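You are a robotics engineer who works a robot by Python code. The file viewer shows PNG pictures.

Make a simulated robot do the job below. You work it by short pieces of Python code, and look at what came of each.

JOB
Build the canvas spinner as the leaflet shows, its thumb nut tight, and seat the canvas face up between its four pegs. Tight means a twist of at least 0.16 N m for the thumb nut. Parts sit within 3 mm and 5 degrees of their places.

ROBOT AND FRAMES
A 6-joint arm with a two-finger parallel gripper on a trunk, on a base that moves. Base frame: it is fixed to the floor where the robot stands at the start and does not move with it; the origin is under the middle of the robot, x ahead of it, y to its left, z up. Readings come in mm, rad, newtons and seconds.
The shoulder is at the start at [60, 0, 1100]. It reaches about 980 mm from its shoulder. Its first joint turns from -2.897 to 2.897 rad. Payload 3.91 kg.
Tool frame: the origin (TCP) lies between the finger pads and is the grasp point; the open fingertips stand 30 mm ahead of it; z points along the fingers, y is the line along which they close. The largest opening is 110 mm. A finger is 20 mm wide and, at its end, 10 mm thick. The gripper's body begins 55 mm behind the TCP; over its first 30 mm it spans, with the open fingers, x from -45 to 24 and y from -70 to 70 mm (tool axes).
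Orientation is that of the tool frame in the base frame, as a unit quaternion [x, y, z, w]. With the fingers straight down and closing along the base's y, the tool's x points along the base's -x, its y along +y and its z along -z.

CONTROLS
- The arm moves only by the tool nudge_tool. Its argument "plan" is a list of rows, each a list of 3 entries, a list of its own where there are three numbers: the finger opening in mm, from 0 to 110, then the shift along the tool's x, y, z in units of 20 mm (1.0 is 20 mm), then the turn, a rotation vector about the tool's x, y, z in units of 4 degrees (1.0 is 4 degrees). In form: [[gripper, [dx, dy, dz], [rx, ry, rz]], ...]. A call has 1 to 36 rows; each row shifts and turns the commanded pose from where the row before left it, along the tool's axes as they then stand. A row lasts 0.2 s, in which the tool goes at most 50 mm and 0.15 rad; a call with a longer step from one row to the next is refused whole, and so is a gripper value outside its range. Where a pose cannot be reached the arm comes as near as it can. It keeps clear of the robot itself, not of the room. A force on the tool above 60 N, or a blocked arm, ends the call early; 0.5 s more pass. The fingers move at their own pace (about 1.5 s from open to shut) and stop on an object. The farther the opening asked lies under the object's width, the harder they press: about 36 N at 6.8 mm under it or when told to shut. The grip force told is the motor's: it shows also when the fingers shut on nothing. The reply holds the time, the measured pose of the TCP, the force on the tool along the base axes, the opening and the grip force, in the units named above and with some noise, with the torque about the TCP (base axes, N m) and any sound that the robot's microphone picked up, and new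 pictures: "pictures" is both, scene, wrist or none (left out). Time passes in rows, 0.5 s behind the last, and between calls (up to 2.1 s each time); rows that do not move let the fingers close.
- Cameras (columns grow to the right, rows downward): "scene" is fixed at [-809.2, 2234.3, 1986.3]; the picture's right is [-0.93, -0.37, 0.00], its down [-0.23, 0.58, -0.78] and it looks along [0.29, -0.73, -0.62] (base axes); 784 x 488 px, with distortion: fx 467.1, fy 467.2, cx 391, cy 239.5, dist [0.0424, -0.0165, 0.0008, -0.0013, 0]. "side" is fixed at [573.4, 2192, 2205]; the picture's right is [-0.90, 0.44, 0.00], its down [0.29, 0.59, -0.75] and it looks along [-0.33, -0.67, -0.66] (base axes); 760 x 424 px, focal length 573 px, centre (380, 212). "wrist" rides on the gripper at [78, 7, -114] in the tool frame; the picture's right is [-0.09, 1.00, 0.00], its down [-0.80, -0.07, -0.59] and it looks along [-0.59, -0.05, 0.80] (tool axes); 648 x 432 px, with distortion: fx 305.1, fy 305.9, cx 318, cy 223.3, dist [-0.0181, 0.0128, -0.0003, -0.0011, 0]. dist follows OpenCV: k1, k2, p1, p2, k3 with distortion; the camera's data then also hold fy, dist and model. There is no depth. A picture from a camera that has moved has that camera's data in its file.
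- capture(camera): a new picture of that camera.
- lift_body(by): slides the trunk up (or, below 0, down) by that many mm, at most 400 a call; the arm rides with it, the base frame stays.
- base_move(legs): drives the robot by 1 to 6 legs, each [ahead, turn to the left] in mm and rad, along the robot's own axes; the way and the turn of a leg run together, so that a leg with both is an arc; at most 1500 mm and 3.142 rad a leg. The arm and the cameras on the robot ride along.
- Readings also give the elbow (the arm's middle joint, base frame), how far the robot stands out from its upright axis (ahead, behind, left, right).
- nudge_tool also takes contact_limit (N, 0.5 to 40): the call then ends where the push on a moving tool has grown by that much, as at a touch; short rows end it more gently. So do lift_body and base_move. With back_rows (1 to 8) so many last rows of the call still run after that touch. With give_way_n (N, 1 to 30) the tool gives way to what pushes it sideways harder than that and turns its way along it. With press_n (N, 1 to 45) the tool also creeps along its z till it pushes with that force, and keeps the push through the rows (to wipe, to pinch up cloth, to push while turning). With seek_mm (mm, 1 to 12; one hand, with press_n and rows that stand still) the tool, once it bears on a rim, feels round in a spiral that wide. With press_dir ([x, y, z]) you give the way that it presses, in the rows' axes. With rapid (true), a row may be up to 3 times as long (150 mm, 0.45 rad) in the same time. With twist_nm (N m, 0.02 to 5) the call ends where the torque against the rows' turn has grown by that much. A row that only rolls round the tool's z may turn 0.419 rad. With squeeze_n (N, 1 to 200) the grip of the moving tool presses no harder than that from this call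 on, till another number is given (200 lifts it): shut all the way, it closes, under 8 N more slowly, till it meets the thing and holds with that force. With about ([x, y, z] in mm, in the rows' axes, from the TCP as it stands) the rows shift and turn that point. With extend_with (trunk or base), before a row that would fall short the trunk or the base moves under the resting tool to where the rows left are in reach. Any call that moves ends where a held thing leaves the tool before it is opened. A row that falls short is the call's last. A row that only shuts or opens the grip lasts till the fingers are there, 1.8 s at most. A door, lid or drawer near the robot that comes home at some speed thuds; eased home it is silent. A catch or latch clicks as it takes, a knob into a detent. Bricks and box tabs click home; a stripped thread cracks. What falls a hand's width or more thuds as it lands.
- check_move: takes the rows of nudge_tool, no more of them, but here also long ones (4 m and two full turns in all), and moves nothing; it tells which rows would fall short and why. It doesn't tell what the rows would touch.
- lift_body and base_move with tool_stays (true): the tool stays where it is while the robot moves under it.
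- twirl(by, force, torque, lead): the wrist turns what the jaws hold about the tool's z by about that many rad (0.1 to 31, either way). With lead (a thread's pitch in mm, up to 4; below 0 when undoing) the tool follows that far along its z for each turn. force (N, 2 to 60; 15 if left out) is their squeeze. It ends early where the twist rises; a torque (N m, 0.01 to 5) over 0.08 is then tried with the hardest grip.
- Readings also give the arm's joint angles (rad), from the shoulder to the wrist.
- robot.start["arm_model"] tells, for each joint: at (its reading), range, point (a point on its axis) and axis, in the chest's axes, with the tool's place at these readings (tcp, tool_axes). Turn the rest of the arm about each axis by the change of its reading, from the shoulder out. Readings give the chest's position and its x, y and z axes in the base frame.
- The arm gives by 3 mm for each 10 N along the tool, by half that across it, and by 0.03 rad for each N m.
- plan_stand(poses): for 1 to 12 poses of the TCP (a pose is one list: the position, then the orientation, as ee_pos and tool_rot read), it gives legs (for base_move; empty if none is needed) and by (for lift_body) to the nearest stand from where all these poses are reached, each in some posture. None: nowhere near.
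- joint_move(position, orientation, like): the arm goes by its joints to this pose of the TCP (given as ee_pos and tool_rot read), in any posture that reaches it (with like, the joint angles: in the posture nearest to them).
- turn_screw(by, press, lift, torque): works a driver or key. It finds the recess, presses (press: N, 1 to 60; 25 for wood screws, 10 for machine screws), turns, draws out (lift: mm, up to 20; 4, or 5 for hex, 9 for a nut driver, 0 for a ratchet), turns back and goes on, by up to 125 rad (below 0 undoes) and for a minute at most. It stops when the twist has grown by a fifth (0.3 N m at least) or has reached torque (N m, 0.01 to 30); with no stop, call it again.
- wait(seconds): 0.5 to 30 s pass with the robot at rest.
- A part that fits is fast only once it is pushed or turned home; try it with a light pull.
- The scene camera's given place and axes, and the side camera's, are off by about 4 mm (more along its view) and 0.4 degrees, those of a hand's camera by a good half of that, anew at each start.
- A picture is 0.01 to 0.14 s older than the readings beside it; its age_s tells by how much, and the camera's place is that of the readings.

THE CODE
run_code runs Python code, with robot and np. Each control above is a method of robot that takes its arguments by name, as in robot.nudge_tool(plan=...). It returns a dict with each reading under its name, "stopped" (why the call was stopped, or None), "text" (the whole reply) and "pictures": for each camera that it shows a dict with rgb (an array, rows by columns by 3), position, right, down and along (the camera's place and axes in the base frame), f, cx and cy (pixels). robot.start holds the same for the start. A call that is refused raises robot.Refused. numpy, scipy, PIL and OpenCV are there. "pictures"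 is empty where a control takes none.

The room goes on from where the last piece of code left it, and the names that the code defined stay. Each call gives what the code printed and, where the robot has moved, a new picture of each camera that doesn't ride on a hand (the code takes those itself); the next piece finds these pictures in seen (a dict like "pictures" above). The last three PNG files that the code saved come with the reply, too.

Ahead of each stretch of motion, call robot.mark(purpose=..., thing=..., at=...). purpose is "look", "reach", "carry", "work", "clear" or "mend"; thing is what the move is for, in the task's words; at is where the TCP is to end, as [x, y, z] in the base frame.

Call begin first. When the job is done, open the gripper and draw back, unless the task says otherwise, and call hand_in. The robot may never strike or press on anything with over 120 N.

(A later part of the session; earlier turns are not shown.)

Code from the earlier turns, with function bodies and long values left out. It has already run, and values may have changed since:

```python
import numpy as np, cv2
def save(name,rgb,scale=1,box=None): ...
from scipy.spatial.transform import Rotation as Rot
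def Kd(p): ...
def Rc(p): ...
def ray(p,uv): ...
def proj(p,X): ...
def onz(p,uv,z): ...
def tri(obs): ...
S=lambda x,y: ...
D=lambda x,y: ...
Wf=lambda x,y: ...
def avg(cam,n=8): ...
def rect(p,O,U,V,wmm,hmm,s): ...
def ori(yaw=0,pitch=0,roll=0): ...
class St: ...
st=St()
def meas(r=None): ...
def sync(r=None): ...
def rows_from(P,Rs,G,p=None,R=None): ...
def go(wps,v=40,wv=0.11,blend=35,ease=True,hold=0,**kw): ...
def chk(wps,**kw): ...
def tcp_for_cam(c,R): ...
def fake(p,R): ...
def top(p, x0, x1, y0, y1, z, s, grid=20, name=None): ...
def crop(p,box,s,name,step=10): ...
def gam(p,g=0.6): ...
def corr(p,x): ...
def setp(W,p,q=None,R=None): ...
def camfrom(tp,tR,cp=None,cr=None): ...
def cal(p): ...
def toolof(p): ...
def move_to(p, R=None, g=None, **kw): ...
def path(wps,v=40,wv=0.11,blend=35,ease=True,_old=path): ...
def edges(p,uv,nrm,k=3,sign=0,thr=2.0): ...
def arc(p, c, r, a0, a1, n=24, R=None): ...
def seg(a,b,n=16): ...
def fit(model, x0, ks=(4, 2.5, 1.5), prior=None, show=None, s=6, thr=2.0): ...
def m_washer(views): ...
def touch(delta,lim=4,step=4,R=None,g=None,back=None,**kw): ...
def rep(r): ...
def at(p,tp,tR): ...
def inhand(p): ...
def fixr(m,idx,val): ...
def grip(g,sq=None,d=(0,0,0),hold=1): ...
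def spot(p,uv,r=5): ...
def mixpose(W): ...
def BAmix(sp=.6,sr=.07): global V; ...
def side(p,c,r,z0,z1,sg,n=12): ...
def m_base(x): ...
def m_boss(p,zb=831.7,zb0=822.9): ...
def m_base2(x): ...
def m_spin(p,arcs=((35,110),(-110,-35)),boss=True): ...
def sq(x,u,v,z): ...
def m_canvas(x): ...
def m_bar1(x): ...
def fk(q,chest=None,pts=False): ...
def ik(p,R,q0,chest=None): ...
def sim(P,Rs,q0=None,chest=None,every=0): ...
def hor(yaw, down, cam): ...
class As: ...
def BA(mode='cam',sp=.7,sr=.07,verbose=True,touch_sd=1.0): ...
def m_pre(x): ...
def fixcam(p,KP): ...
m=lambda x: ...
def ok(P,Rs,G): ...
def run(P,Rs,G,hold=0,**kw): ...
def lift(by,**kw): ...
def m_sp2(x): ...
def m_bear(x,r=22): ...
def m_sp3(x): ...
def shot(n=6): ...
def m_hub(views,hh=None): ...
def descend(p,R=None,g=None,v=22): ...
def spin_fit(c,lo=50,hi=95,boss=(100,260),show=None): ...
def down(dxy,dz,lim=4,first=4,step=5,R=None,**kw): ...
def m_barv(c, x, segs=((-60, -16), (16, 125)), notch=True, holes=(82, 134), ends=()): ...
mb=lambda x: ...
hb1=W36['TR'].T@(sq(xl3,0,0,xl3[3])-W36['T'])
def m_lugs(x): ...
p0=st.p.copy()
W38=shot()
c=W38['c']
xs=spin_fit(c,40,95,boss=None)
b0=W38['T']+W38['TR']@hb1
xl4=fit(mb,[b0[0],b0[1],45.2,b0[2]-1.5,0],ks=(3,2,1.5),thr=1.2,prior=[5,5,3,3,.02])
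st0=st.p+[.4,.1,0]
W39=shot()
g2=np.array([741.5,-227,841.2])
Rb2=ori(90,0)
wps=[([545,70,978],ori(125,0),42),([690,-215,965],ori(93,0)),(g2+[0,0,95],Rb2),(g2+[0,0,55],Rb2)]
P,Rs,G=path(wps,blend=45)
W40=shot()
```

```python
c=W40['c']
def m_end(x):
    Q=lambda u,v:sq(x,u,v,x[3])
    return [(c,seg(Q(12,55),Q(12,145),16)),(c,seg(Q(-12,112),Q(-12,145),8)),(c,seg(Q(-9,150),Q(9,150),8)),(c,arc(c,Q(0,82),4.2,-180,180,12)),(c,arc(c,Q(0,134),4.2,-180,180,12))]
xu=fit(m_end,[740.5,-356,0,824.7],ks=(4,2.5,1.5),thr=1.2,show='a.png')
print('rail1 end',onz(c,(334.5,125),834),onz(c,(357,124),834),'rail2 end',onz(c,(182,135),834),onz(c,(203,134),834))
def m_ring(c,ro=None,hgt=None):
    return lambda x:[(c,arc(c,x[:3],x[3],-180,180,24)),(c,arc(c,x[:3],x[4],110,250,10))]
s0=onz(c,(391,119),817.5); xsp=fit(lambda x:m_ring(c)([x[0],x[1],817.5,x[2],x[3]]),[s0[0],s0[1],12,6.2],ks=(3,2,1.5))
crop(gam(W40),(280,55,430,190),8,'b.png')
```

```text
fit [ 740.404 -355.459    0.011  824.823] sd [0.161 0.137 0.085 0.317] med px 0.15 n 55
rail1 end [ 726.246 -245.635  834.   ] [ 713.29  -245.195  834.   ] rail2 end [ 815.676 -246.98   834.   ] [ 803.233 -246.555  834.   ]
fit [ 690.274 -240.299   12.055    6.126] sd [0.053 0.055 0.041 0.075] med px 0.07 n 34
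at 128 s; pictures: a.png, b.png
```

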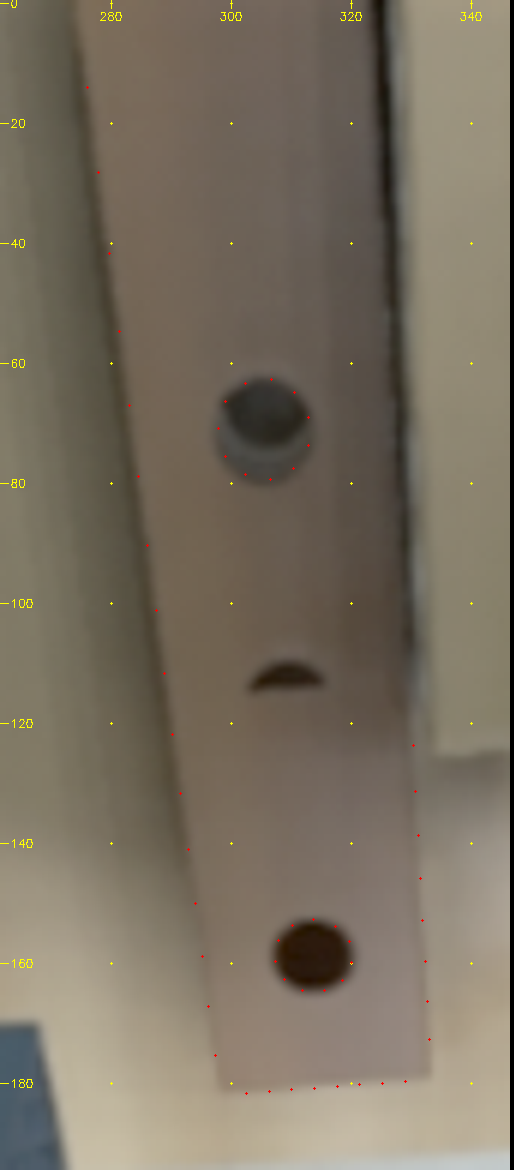

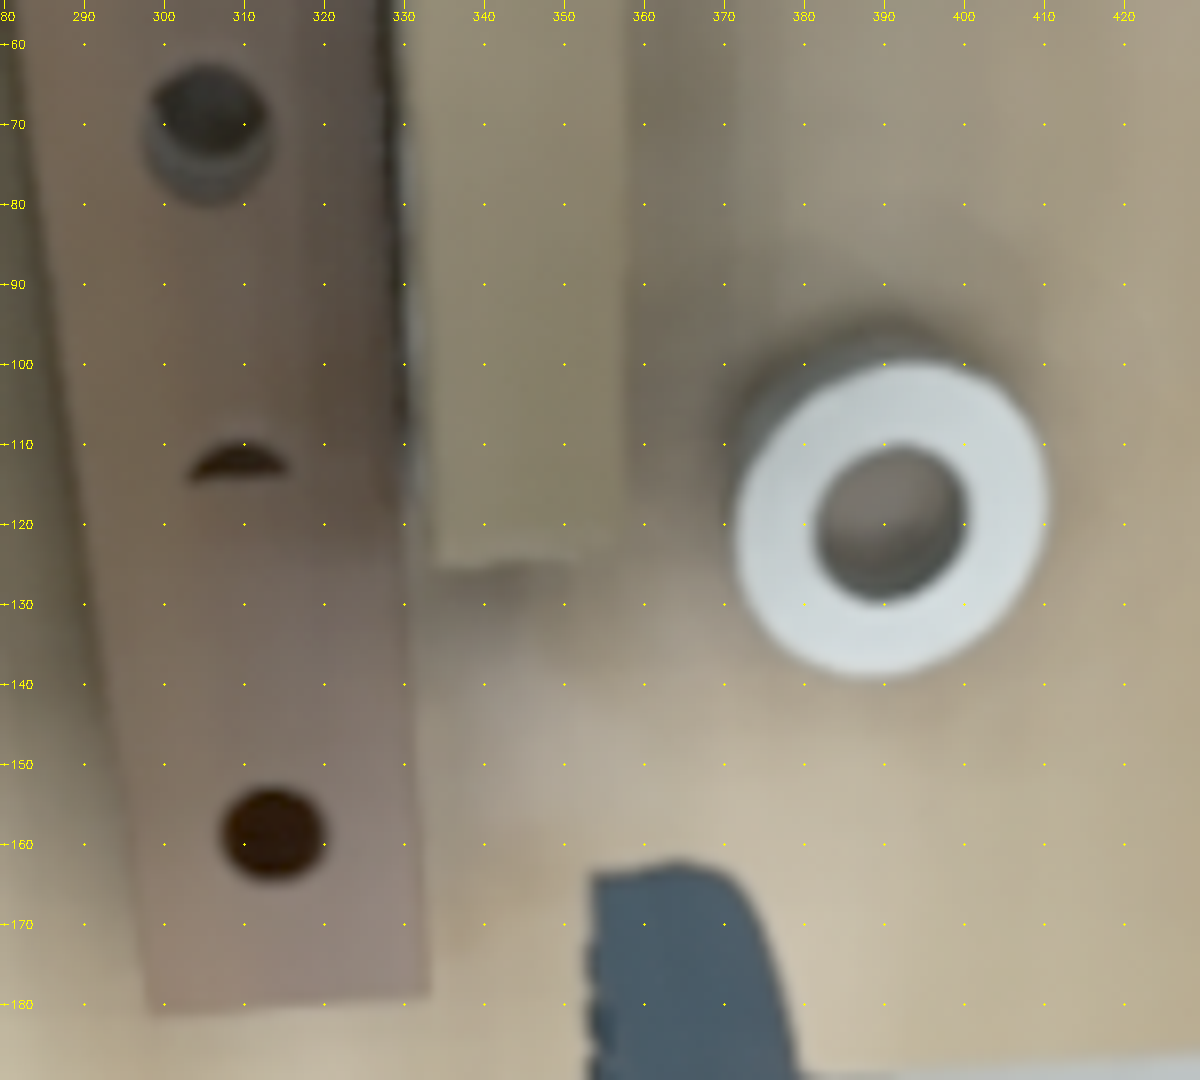

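```python
g2=np.array([741,-225.5,842.0])
r=descend(g2,Rb2)
r=grip(0,30,hold=3)
robot.mark(purpose='carry',thing='upper bar, away from the rail',at=(g2+[24,0,0]).tolist())
r=go([(st.p+[24,0,0],None,0)],v=10)
W41=shot(); save('w.png',gam(W41)['rgb'],2)
```

```text
t 128.8 stop None 
 pos [ 743.6 -225.4  839.9] cmd [ 741.  -225.5  842. ] err [ 2.6  0.1 -2.1] rot err [ 0.08 -0.24  0.16] F [1.2, 0.6, -0.1] T [0.04, 0.03, -0.03] w 42.2 gf 0.0 q [0.354, 1.026, 0.0, 1.337, 0.005, 0.778, -1.934]
t 130.6 stop None 
 pos [ 744.1 -223.5  840.9] cmd [ 741.  -225.5  842. ] err [ 3.1  2.  -1.1] rot err [ 0.16 -0.16  0.16] F [-0.3, -0.1, 1.4] T [0.05, 0.0, 0.03] w 24.0 gf 27.9 q [0.354, 1.026, 0.0, 1.335, 0.007, 0.78, -1.934]
   {'mean force': [0.08, 0.0, 0.48]}
t 131.9 stop None 
 pos [ 768.3 -223.2  842.1] cmd [ 765.  -225.5  842. ] err [3.3 2.3 0.1] rot err [ 0.24 -0.08  0.16] F [0.2, 0.2, 1.0] T [0.11, 0.02, 0.03] w 24.0 gf 27.5 q [0.34, 1.079, 0.0, 1.218, 0.007, 0.845, -1.92]
tool [ 767.641 -224.333  842.455] off [2.641 1.167 0.455] rot off [ 0.284 -0.001  0.22 ]
at 132 s; pictures: scene, side, w.png
```

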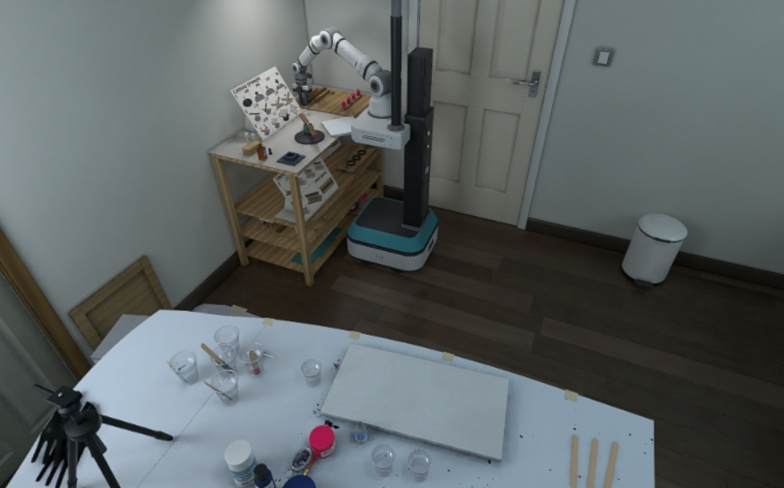

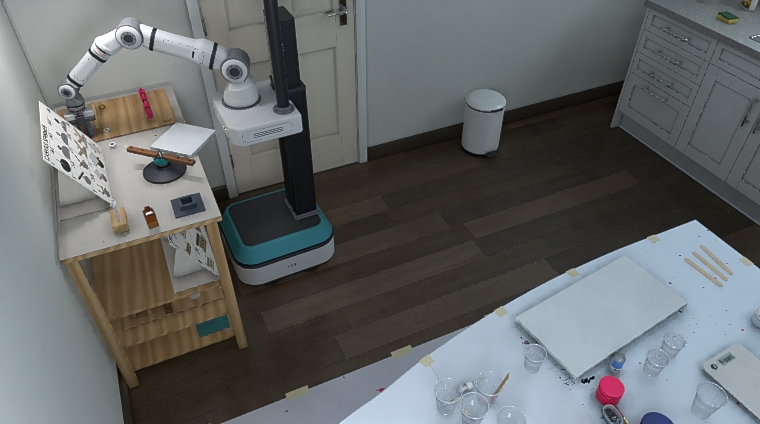

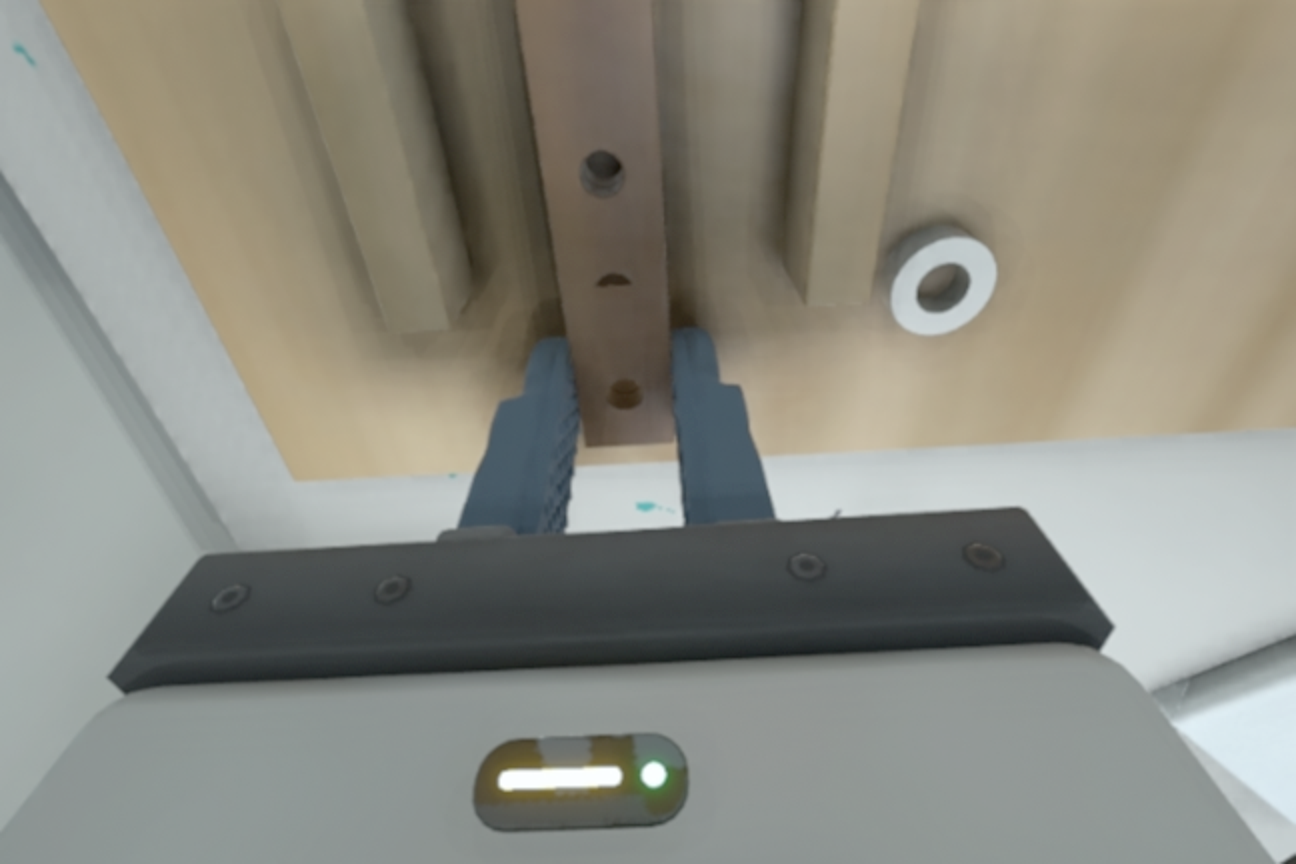

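```python
c=W41['c']
def m_end(x):
    Q=lambda u,v:sq(x,u,v,x[3])
    return [(c,seg(Q(12,55),Q(12,110),16)),(c,seg(Q(-12,55),Q(-12,110),16)),(c,seg(Q(-9,150),Q(9,150),8)),(c,arc(c,Q(0,82),4.2,-180,180,12)),(c,arc(c,Q(0,134),4.2,-180,180,12))]
xu=fit(m_end,[767.6,-355,0,825],ks=(4,2.5,1.5),thr=1.2)
print('rail inner faces',onz(c,(403,151),834),onz(c,(415,10),834),onz(c,(224,164),834),onz(c,(185,10),834))
g2=sq(xu,0,42,xu[3]-16+2.5+30); Rb2=ori(90+xu[2],0); print(g2)
assert 760<g2[0]<772
robot.mark(purpose='reach',thing='upper bar, near its middle',at=g2.tolist())
P,Rs,G=path([(g2,Rb2,38)],v=24)
r=run([st.p.copy()]+P,[st.R]+Rs,[38]*(len(P)+1))
r=grip(0,36,hold=3)
W42=shot(); c=W42['c']
mb2=lambda x:m_barv(c,x,segs=((-35,30),(55,75)),notch=False,holes=())
xu2=fit(mb2,[*xu,0],ks=(4,2.5,1.5),show='a.png',thr=1.2,prior=[5,5,3,3,.002])
hb2=W42['TR'].T@(sq(xu2,0,0,xu2[3])-W42['T']); print('in hand',hb2)
```

```text
fit [ 767.995 -355.876    0.169  824.657] sd [0.182 0.11  0.113 0.182] med px 0.24 n 59
rail inner faces [ 726.629 -247.223  834.   ] [ 726.914 -296.412  834.   ] [ 803.678 -247.212  834.   ] [ 802.072 -302.192  834.   ]
[ 767.871 -313.876  841.157]
t 134.1 stop None 
 pos [ 767.  -313.4  841.3] cmd [ 767.871 -313.876  841.157] err [-0.9  0.5  0.1] rot err [-0.16 -0.16 -0.01] F [-0.1, 0.9, -1.1] T [0.01, 0.02, 0.0] w 37.8 gf 0.2 q [0.459, 1.168, 0.0, 1.023, 0.002, 0.946, -2.035]
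t 135.5 stop None 
 pos [ 767.2 -313.4  841.8] cmd [ 767.871 -313.876  841.157] err [-0.7  0.5  0.6] rot err [-0.16 -0.16 -0.01] F [0.2, 0.0, -0.4] T [-0.02, 0.02, -0.04] w 23.4 gf 36.1 q [0.459, 1.168, 0.0, 1.023, 0.0, 0.948, -2.033]
   {'mean force': [0.11, 0.03, 0.3]}
tool [ 767.119 -313.744  842.219] off [-0.752  0.133  1.062] rot off [-0.09  -0.113  0.003]
fit [ 767.22  -355.684   -0.081  824.867    0.002] sd [0.042 0.099 0.055 0.313 0.003] med px 0.27 n 66
in hand [41.914  0.059 17.417]
at 136 s; pictures: scene, side, a.png
```

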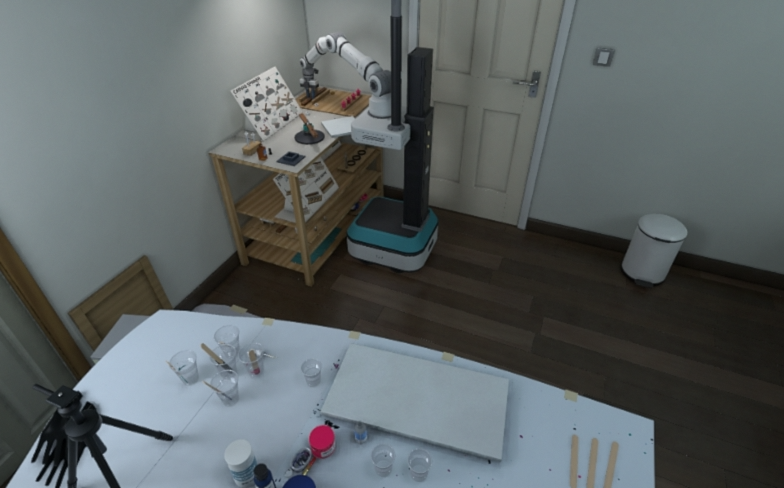

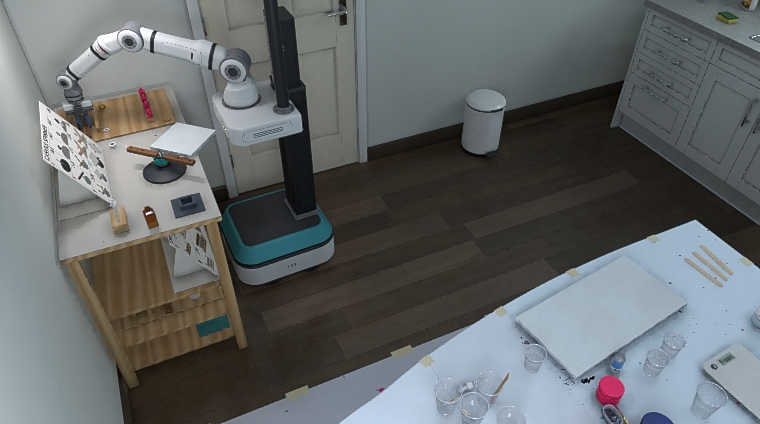

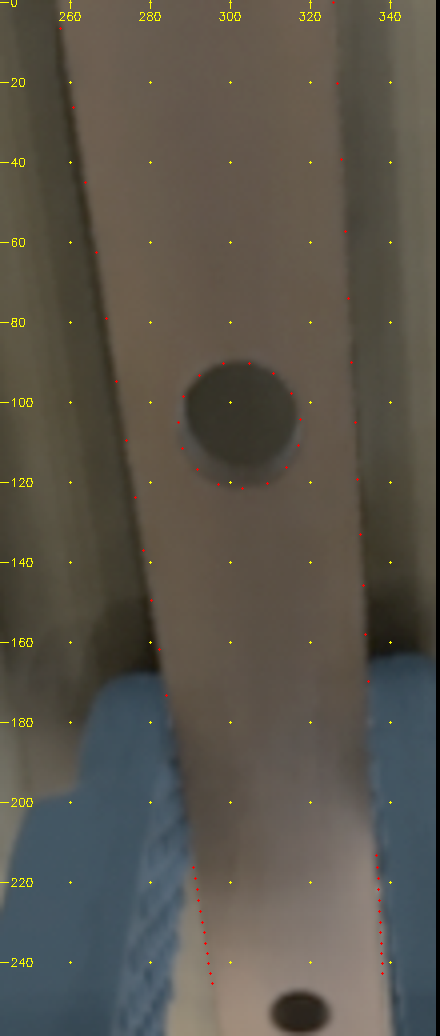

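```python
c=W39['c']; x1=fit(lambda x:m_barv(c,x,segs=((-40,-16),(16,100)),holes=(82,134))[:5]+m_barv(c,x)[6:],[516.5,154.8,45.4,883.1],ks=(4,2.5,1.5),thr=1.2)
Rn=ori(x1[2]+0.25,0); tg=np.array([518.8,154,933])-Rn@hb2
robot.mark(purpose='carry',thing='upper bar across the lower bar',at=(tg-[0,0,50]).tolist())
wps=[(st.p+[0,0,70],None,0),([660,-200,965],ori(80,0)),([560,130,975],ori(50,0)),(tg+[0,0,18],Rn),(tg,Rn)]
P,Rs,G=path(wps,blend=45,v=36); sim(P,Rs)
r=go(wps,blend=45,v=36)
W43=shot(); c=W43['c']; save('w.png',gam(W43)['rgb'],2)
b0=W43['T']+W43['TR']@hb2
xu3=fit(mb2,[b0[0],b0[1],-44.6,b0[2],0],ks=(3,2,1.5),thr=1.2,prior=[5,5,3,3,.02])
xs=spin_fit(c,25,75,boss=None,show='b.png')
```

```text
fit [516.332 155.268  45.022 883.596] sd [0.049 0.057 0.037 0.15 ] med px 0.15 n 75
rows 21 end q [-0.42   0.486  2.081  0.     0.575 -0.37 ] margin [2.403 0.891 0.47  2.862 1.003 0.969] max step [0.076 0.087 0.145 0.001 0.058 0.128] min|q6| 0.57 err 0.0
t 140.2 stop None 
 pos [550.  186.8 947.6] cmd [548.338 183.736 950.417] err [ 1.7  3.1 -2.8] rot err [ 0.09 -0.21 -0.09] F [0.0, -0.6, -1.8] T [0.03, -0.05, 0.0] w 23.4 gf 35.9 q [-0.421, 0.49, 0.0, 2.077, 0.002, 0.571, -0.368]
tool [550.061 186.047 948.06 ] off [ 1.723  2.311 -2.357] rot off [ 0.077 -0.107 -0.118]
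fit [520.535 156.42  -44.711 929.825   0.047] sd [0.111 0.081 0.066 0.425 0.01 ] med px 0.26 n 67
fit [519.391 154.503   1.548] sd [0.388 0.277 0.751] med px 0.09 n 26
at 140 s; pictures: scene, side, w.png, b.png
```

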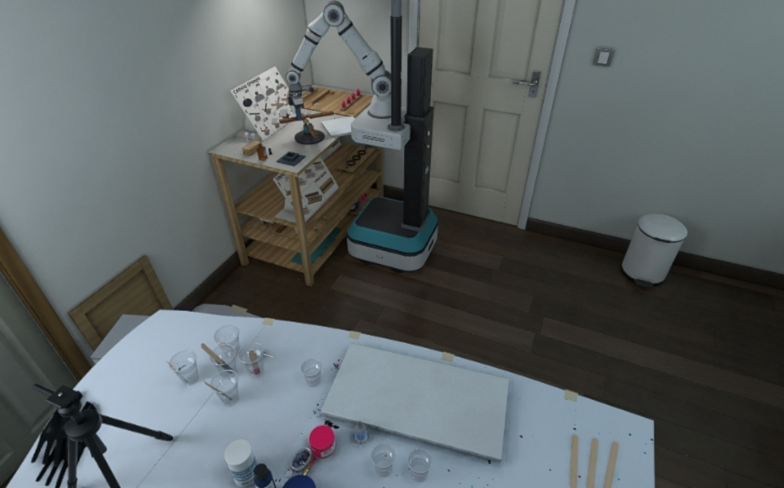

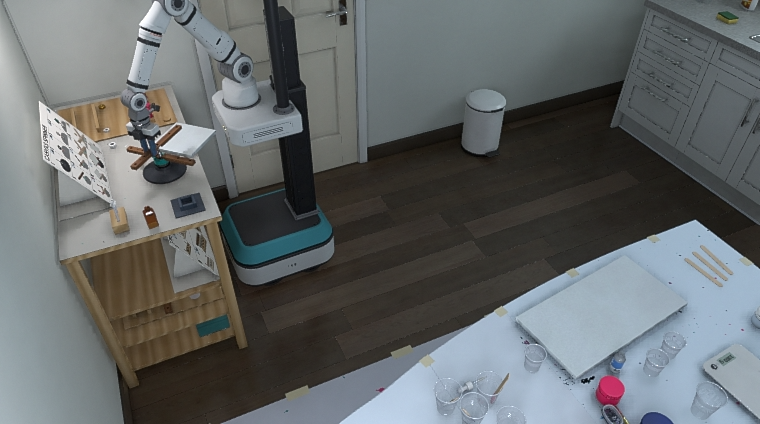

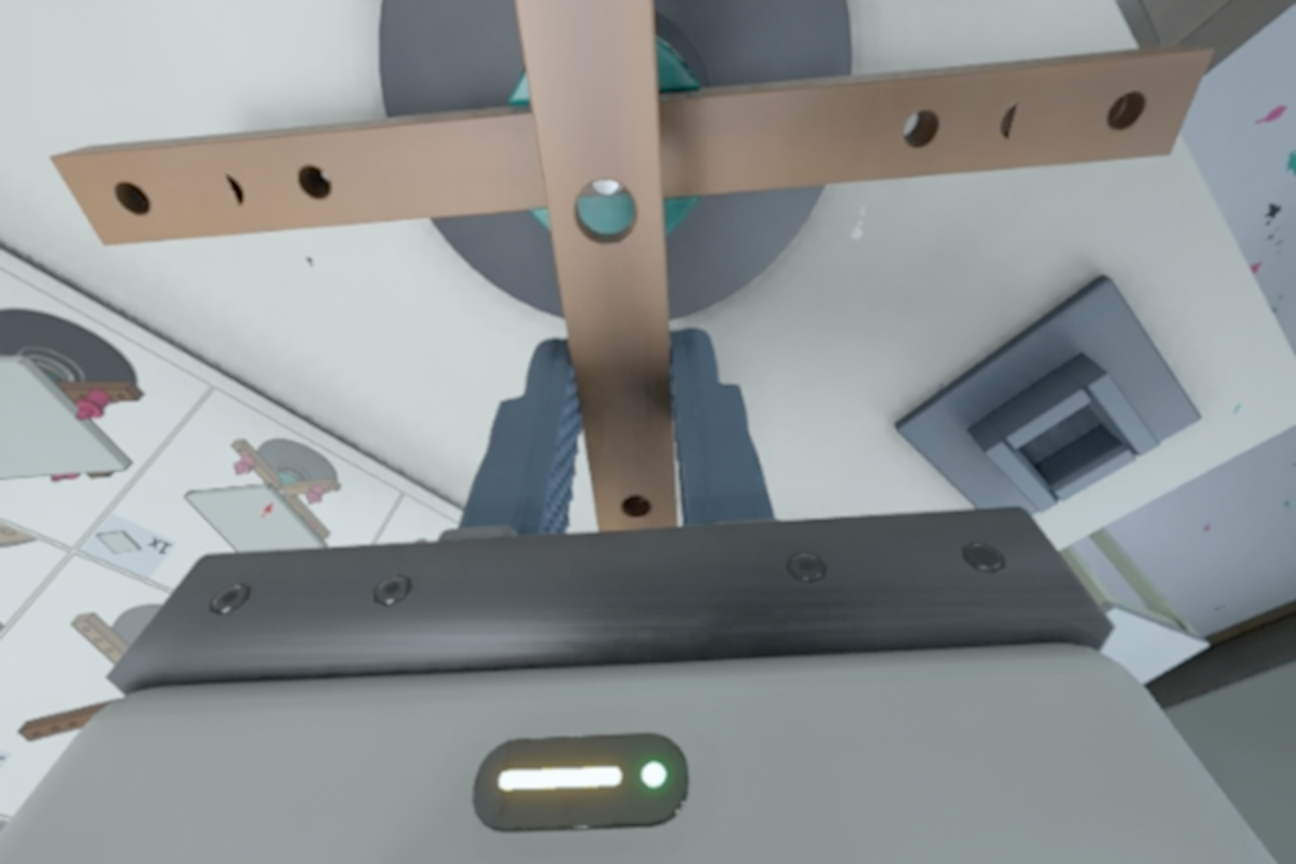

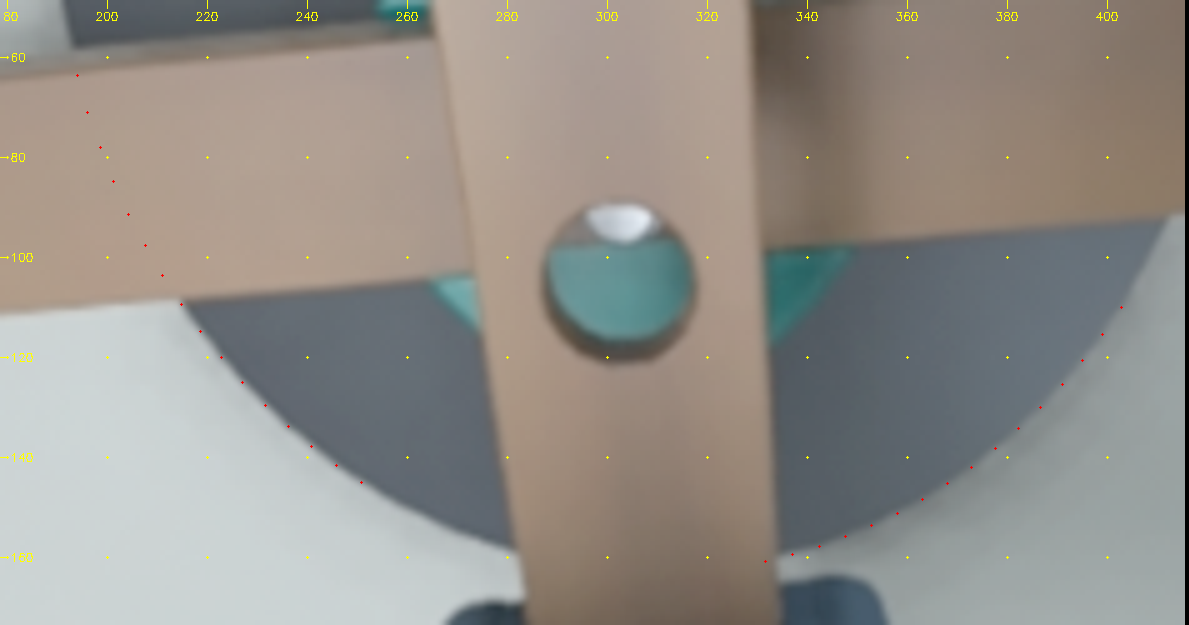

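```python
for Wv in(W42,W43): print(spot(Wv,(317.5,253),9))
mb2=lambda x:m_barv(c,x,segs=((-35,-15),(15,30),(55,75)),notch=False,holes=(82,))
for Wv,x0 in((W42,xu2),(W43,xu3)):
    c=Wv['c']; x=fit(mb2,[*x0[:4],0],ks=(2.5,1.5),thr=1.2,prior=[5,5,3,3,.05]); print(Wv['TR'].T@(sq(x,0,0,x[3])-Wv['T']))
xu3=x
def m_low(x):
    Q=lambda u,v:sq(x,u,v,x[3])
    return [(c,seg(Q(12,a),Q(12,b),12)) for a,b in((-145,-35),(35,145))]+[(c,seg(Q(-12,a),Q(-12,b),12)) for a,b in((-145,-35),(35,120))]+[(c,arc(c,Q(0,v),4.2,-180,180,12)) for v in(82,-82,134,-134)]
x1=fit(m_low,[519.4,154.5,45,883.6],ks=(4,2.5,1.5),thr=1.2,show='a.png')
tipz=x1[3]+25.1; print('tip',onz(c,(302.3,89.8),tipz))
print('corr',x1[:2]-xu3[:2],'angle',x1[2]-90-xu3[2])
```

```text
(np.float64(317.53), np.float64(252.83))
(np.float64(317.54), np.float64(252.69))
fit [ 767.21  -355.698   -0.168  824.822   -0.003] sd [0.026 0.082 0.035 0.21  0.002] med px 0.16 n 101
[41.927  0.069 17.463]
fit [520.633 156.489 -45.101 929.336   0.012] sd [0.074 0.061 0.034 0.25  0.003] med px 0.18 n 101
[41.752  0.027 18.629]
fit [519.385 154.748  45.159 883.769] sd [0.046 0.043 0.018 0.078] med px 0.28 n 88
tip [519.96  154.763 908.869]
corr [-1.247 -1.741] angle 0.25909098893724547
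at 140 s; pictures: a.png
```

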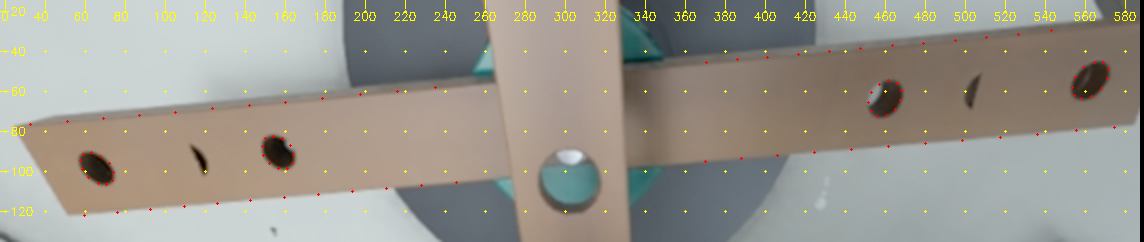

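```python
Rn=Rot.from_euler('z',0.26,degrees=True).as_matrix()@st.R
d=(W43['TR']-Rn)@hb2
r=down((-1.1+d[0],-1.75+d[1]),43.5,lim=7,first=2,step=4.3,R=Rn)
W44=shot(); c=W44['c']; b0=W44['T']+W44['TR']@hb2
xu4=fit(lambda x:mb2(x)[:2]+mb2(x)[2:6]+mb2(x)[7:],[b0[0],b0[1],-44.8,b0[2]-1,0],ks=(3,2,1.5),thr=1.2,prior=[1,1,3,3,.02])
x1=fit(lambda x:[(c,seg(sq(x,s*12,a,x[3]),sq(x,s*12,b,x[3]),12)) for s in(1,-1) for a,b in((-110,-35),(35,110))]+[(c,arc(c,sq(x,0,v,x[3]),4.2,-180,180,12)) for v in(82,-82)],[519.4,154.5,45,883.6],ks=(4,2.5,1.5),thr=1.2)
print('corr',x1[:2]-xu4[:2],'height over seat',xu4[3]-x1[3]); save('w.png',gam(W44)['rgb'],2)
```

```text
t 142.5 stop stopped in row 9: the force on the tool changed by as much as was asked; the commanded pose now lies on the row's line, as far along as the tool got 
 pos [550.2 182.7 918.7] cmd [548.826 184.431 918.7  ] err [ 1.4 -1.7 -0. ] rot err [ 0.01 -0.1  -0.24] F [-0.5, -0.3, 0.0] T [-0.01, -0.02, -0.02] w 23.4 gf 36.5 q [-0.414, 0.55, 0.0, 2.087, 0.002, 0.503, -0.377]
tool [549.937 181.976 918.916] off [ 1.11  -2.455  0.216] rot off [-0.066  0.001 -0.224]
fit [519.764 151.647 -44.952 900.688   0.018] sd [0.356 0.345 0.049 0.235 0.006] med px 0.2 n 86
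fit [518.433 154.658  45.216 883.312] sd [0.069 0.051 0.027 0.124] med px 0.49 n 71
corr [-1.331  3.011] height over seat 17.375544256602666
at 143 s; pictures: scene, side, w.png
```

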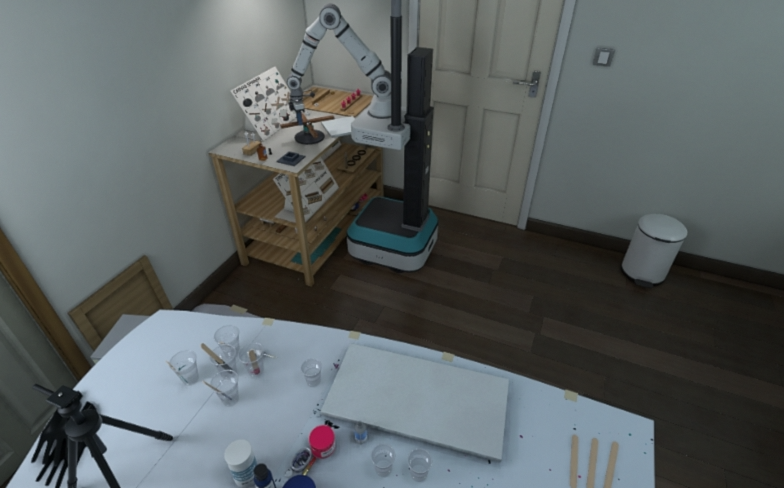

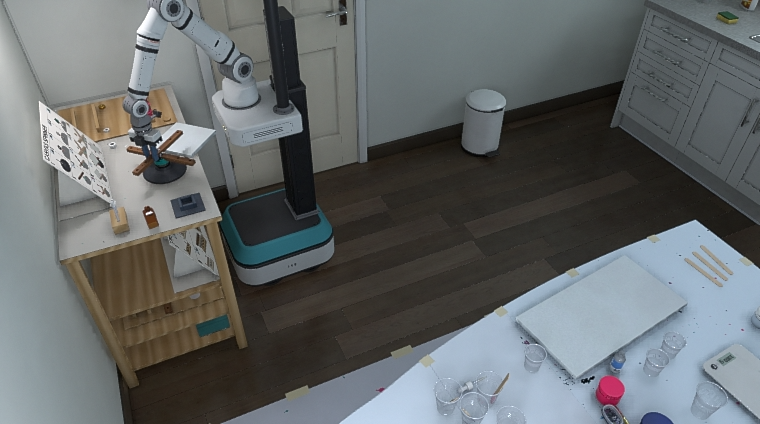

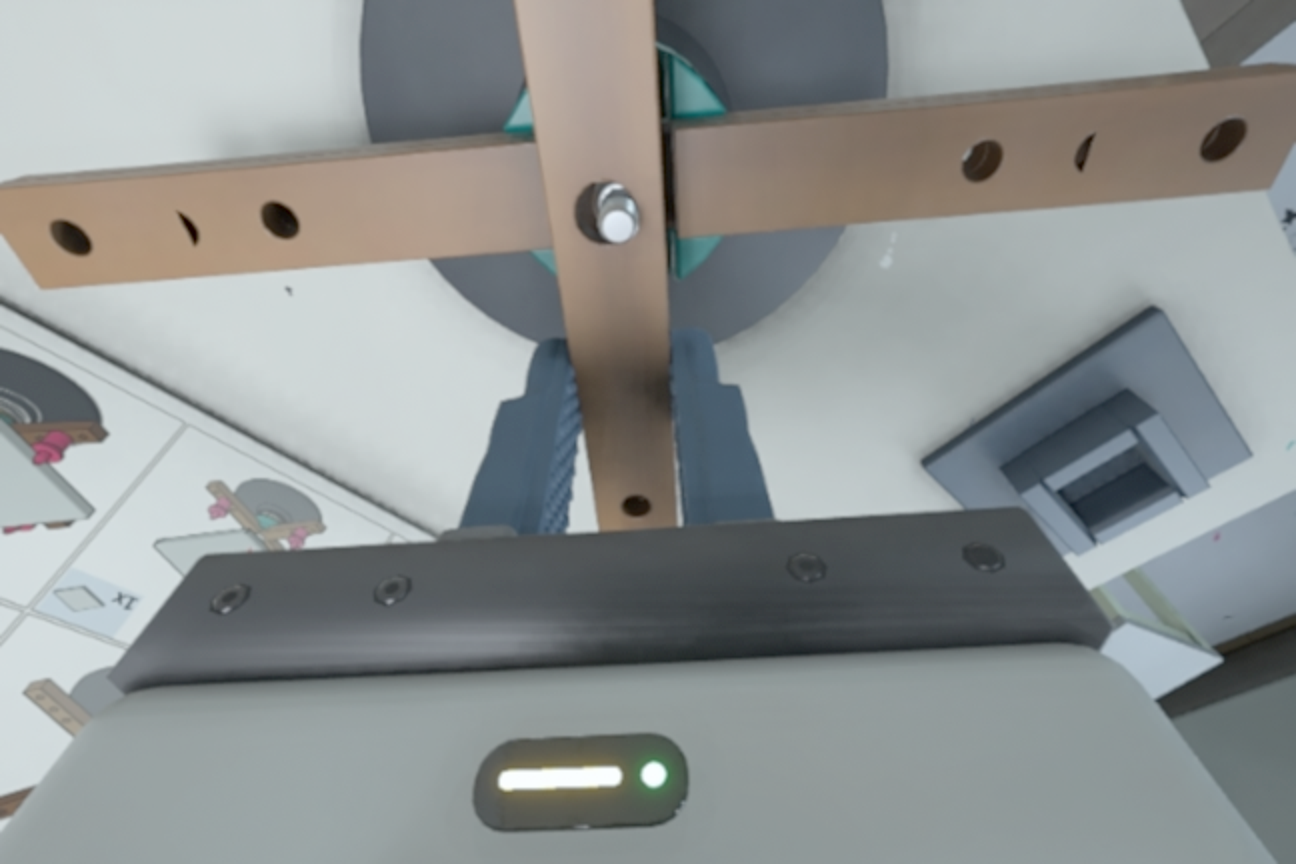

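```python
tipz=x1[3]+25.1
xt=fit(lambda x:[(c,arc(c,[x[0],x[1],tipz],x[2],-180,180,16))],[*onz(c,(309,111.5),tipz)[:2],3.3],ks=(2,1.5),show='a.png')
hb2=np.array([41.8,0.03,18.4]); b0=W44['T']+W44['TR']@hb2
print('hole',b0,'tip',xt[:2],'corr',xt[:2]-b0[:2],x1[:2]-b0[:2])
xs=spin_fit(c,15,45,boss=None)
```

```text
fit [519.154 154.646   3.018] sd [0.048 0.048 0.034] med px 0.13 n 16
hole [520.49  152.346 900.455] tip [519.154 154.646] corr [-1.336  2.3  ] [-2.058  2.311]
fit [518.764 154.305   0.249] sd [0.883 0.627 1.72 ] med px 0.11 n 27
at 143 s; pictures: a.png
```

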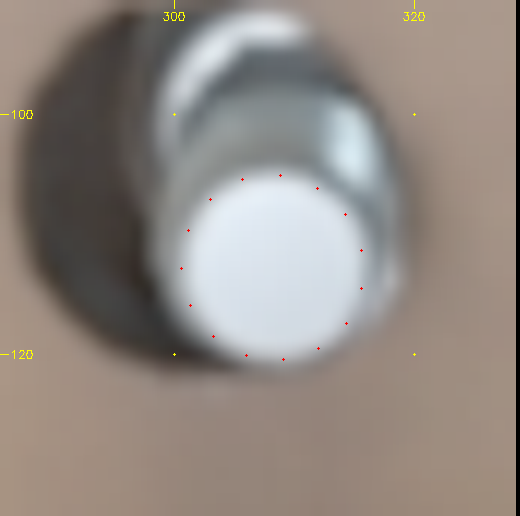

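```python
def recheck():
    global c,xt
    Wv=shot(); c=Wv['c']; b=Wv['T']+Wv['TR']@hb2
    x=fit(lambda x:[(c,seg(sq(x,s*12,a,x[3]),sq(x,s*12,b_,x[3]),12)) for s in(1,) for a,b_ in((-110,-35),(35,110))]+[(c,arc(c,sq(x,0,v,x[3]),4.2,-180,180,12)) for v in(82,-82)]+[(c,seg(sq(x,-12,a,x[3]-16),sq(x,-12,b_,x[3]-16),12)) for a,b_ in((-110,-35),(35,110))],[*x1],ks=(5,3,1.5),thr=1.2)
    xt=fit(lambda y:[(c,arc(c,[y[0],y[1],x[3]+25.1],y[2],-180,180,16))],[x[0],x[1],3.0],ks=(3,2,1.5))
    print('corr tip',xt[:2]-b[:2],'corr bar',x[:2]-b[:2],'height',b[2]-x[3]); save('w.png',gam(Wv)['rgb'][20:200,200:420],6); return Wv,x,b
p0=st.p.copy()
r=run([p0+[-.6,.95,0],p0+[-1.2,1.85,-.3]],[st.R]*2,[0,0])
W45,x1b,b0=recheck()
```

```text
t 143.2 stop None 
 pos [547.4 184.2 919.2] cmd [548.737 183.826 918.616] err [-1.3  0.4  0.6] rot err [ 0.08 -0.11 -0.01] F [0.2, 0.0, -0.9] T [0.04, -0.01, 0.03] w 23.4 gf 36.2 q [-0.419, 0.55, 0.0, 2.089, 0.0, 0.503, -0.37]
tool [548.044 183.663 919.21 ] off [-0.692 -0.163  0.595] rot off [ 0.05  -0.079  0.016]
fit [518.204 154.082  45.159 883.718] sd [0.065 0.05  0.022 0.122] med px 0.31 n 71
fit [518.853 154.121   3.073] sd [0.046 0.046 0.033] med px 0.09 n 16
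corr tip [0.221 0.08 ] corr bar [-0.429  0.041] height 16.965681252405716
at 143 s; pictures: scene, side, w.png
```

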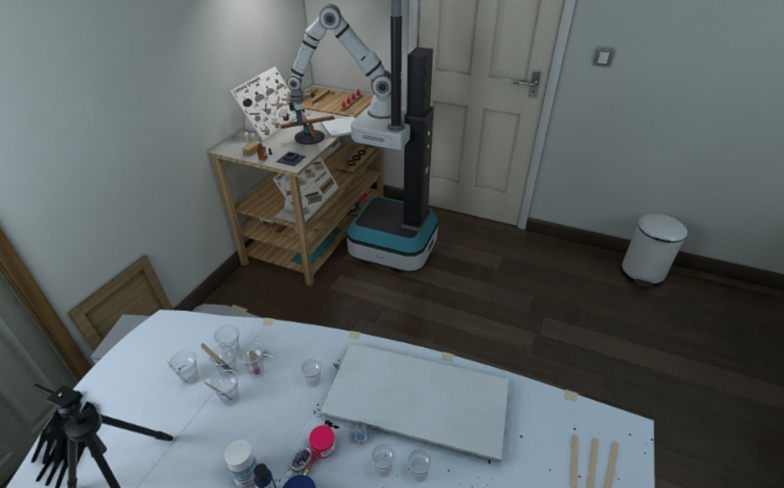

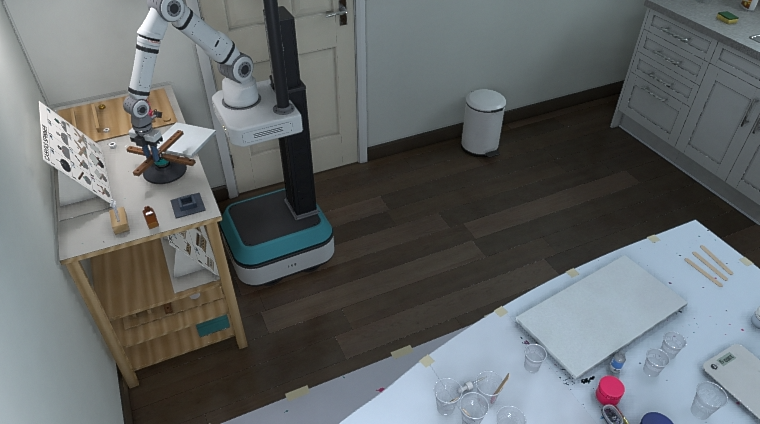

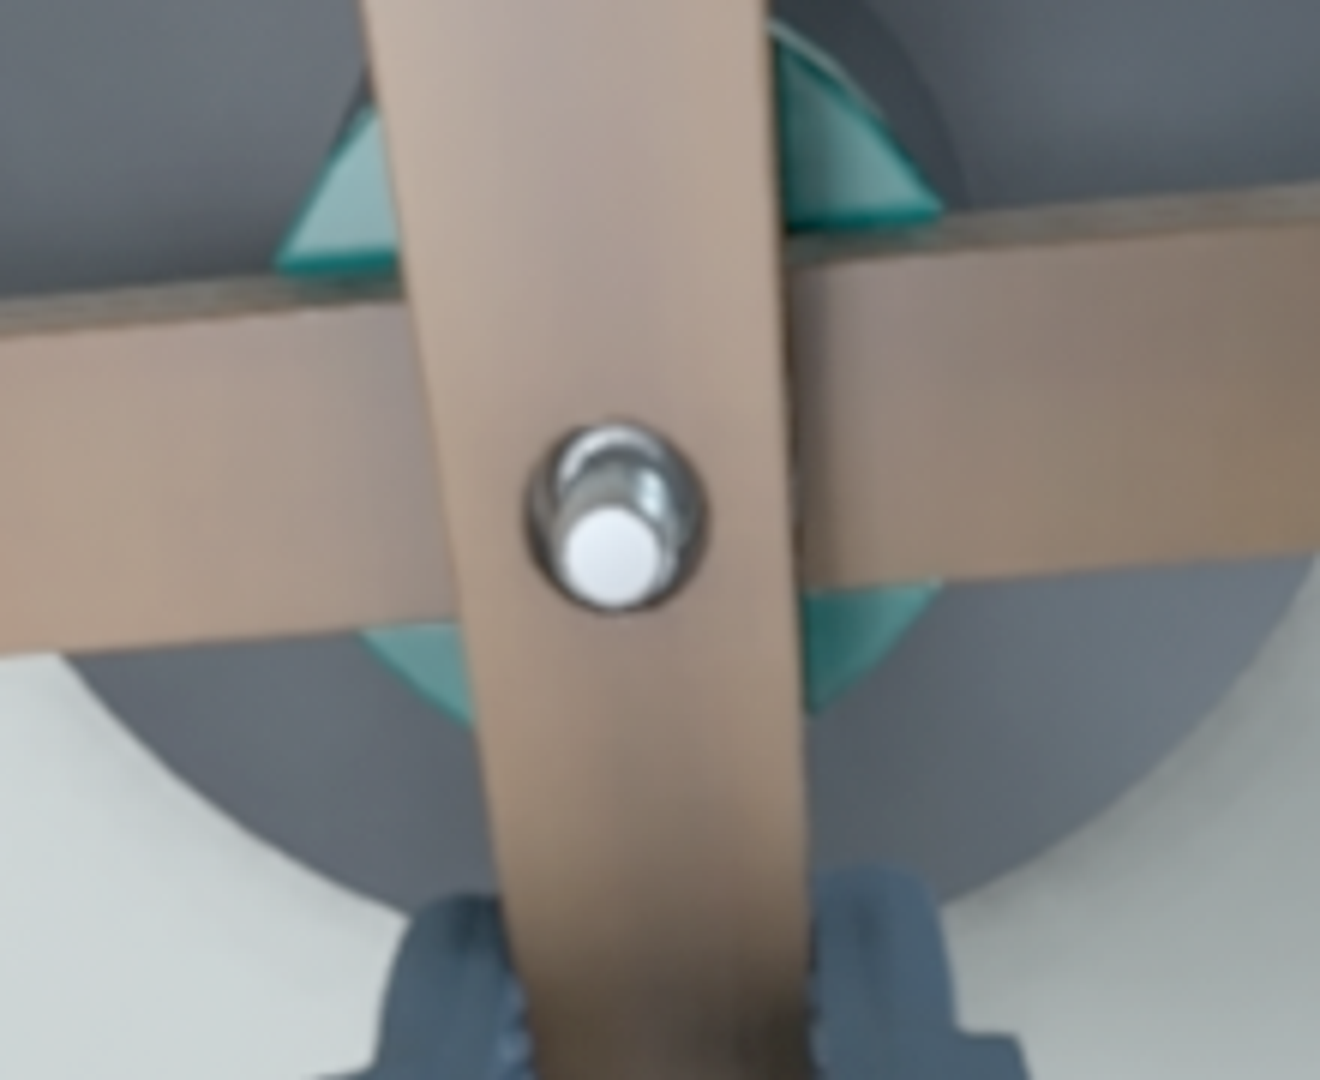

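```python
r=down((0,0),17,lim=7,first=2,step=2.2)
W46,x1b,b0=recheck()
```

```text
t 145.3 stop None 
 pos [546.8 184.5 901.2] cmd [548.044 183.663 902.21 ] err [-1.2  0.8 -1. ] rot err [ 0.03 -0.03 -0.03] F [0.1, -0.4, 0.5] T [0.02, -0.03, -0.05] w 23.4 gf 36.2 q [-0.419, 0.585, 0.0, 2.089, 0.002, 0.464, -0.37]
tool [547.332 183.737 902.044] off [-0.713  0.073 -0.167] rot off [-0.029  0.061 -0.043]
fit [517.561 154.067  45.34  883.04 ] sd [0.047 0.044 0.021 0.086] med px 0.31 n 72
fit [518.194 154.126   3.018] sd [0.04  0.04  0.029] med px 0.05 n 16
corr tip [ 0.316 -0.002] corr bar [-0.317 -0.06 ] height 0.5230445718038936
at 145 s; pictures: scene, side, w.png
```

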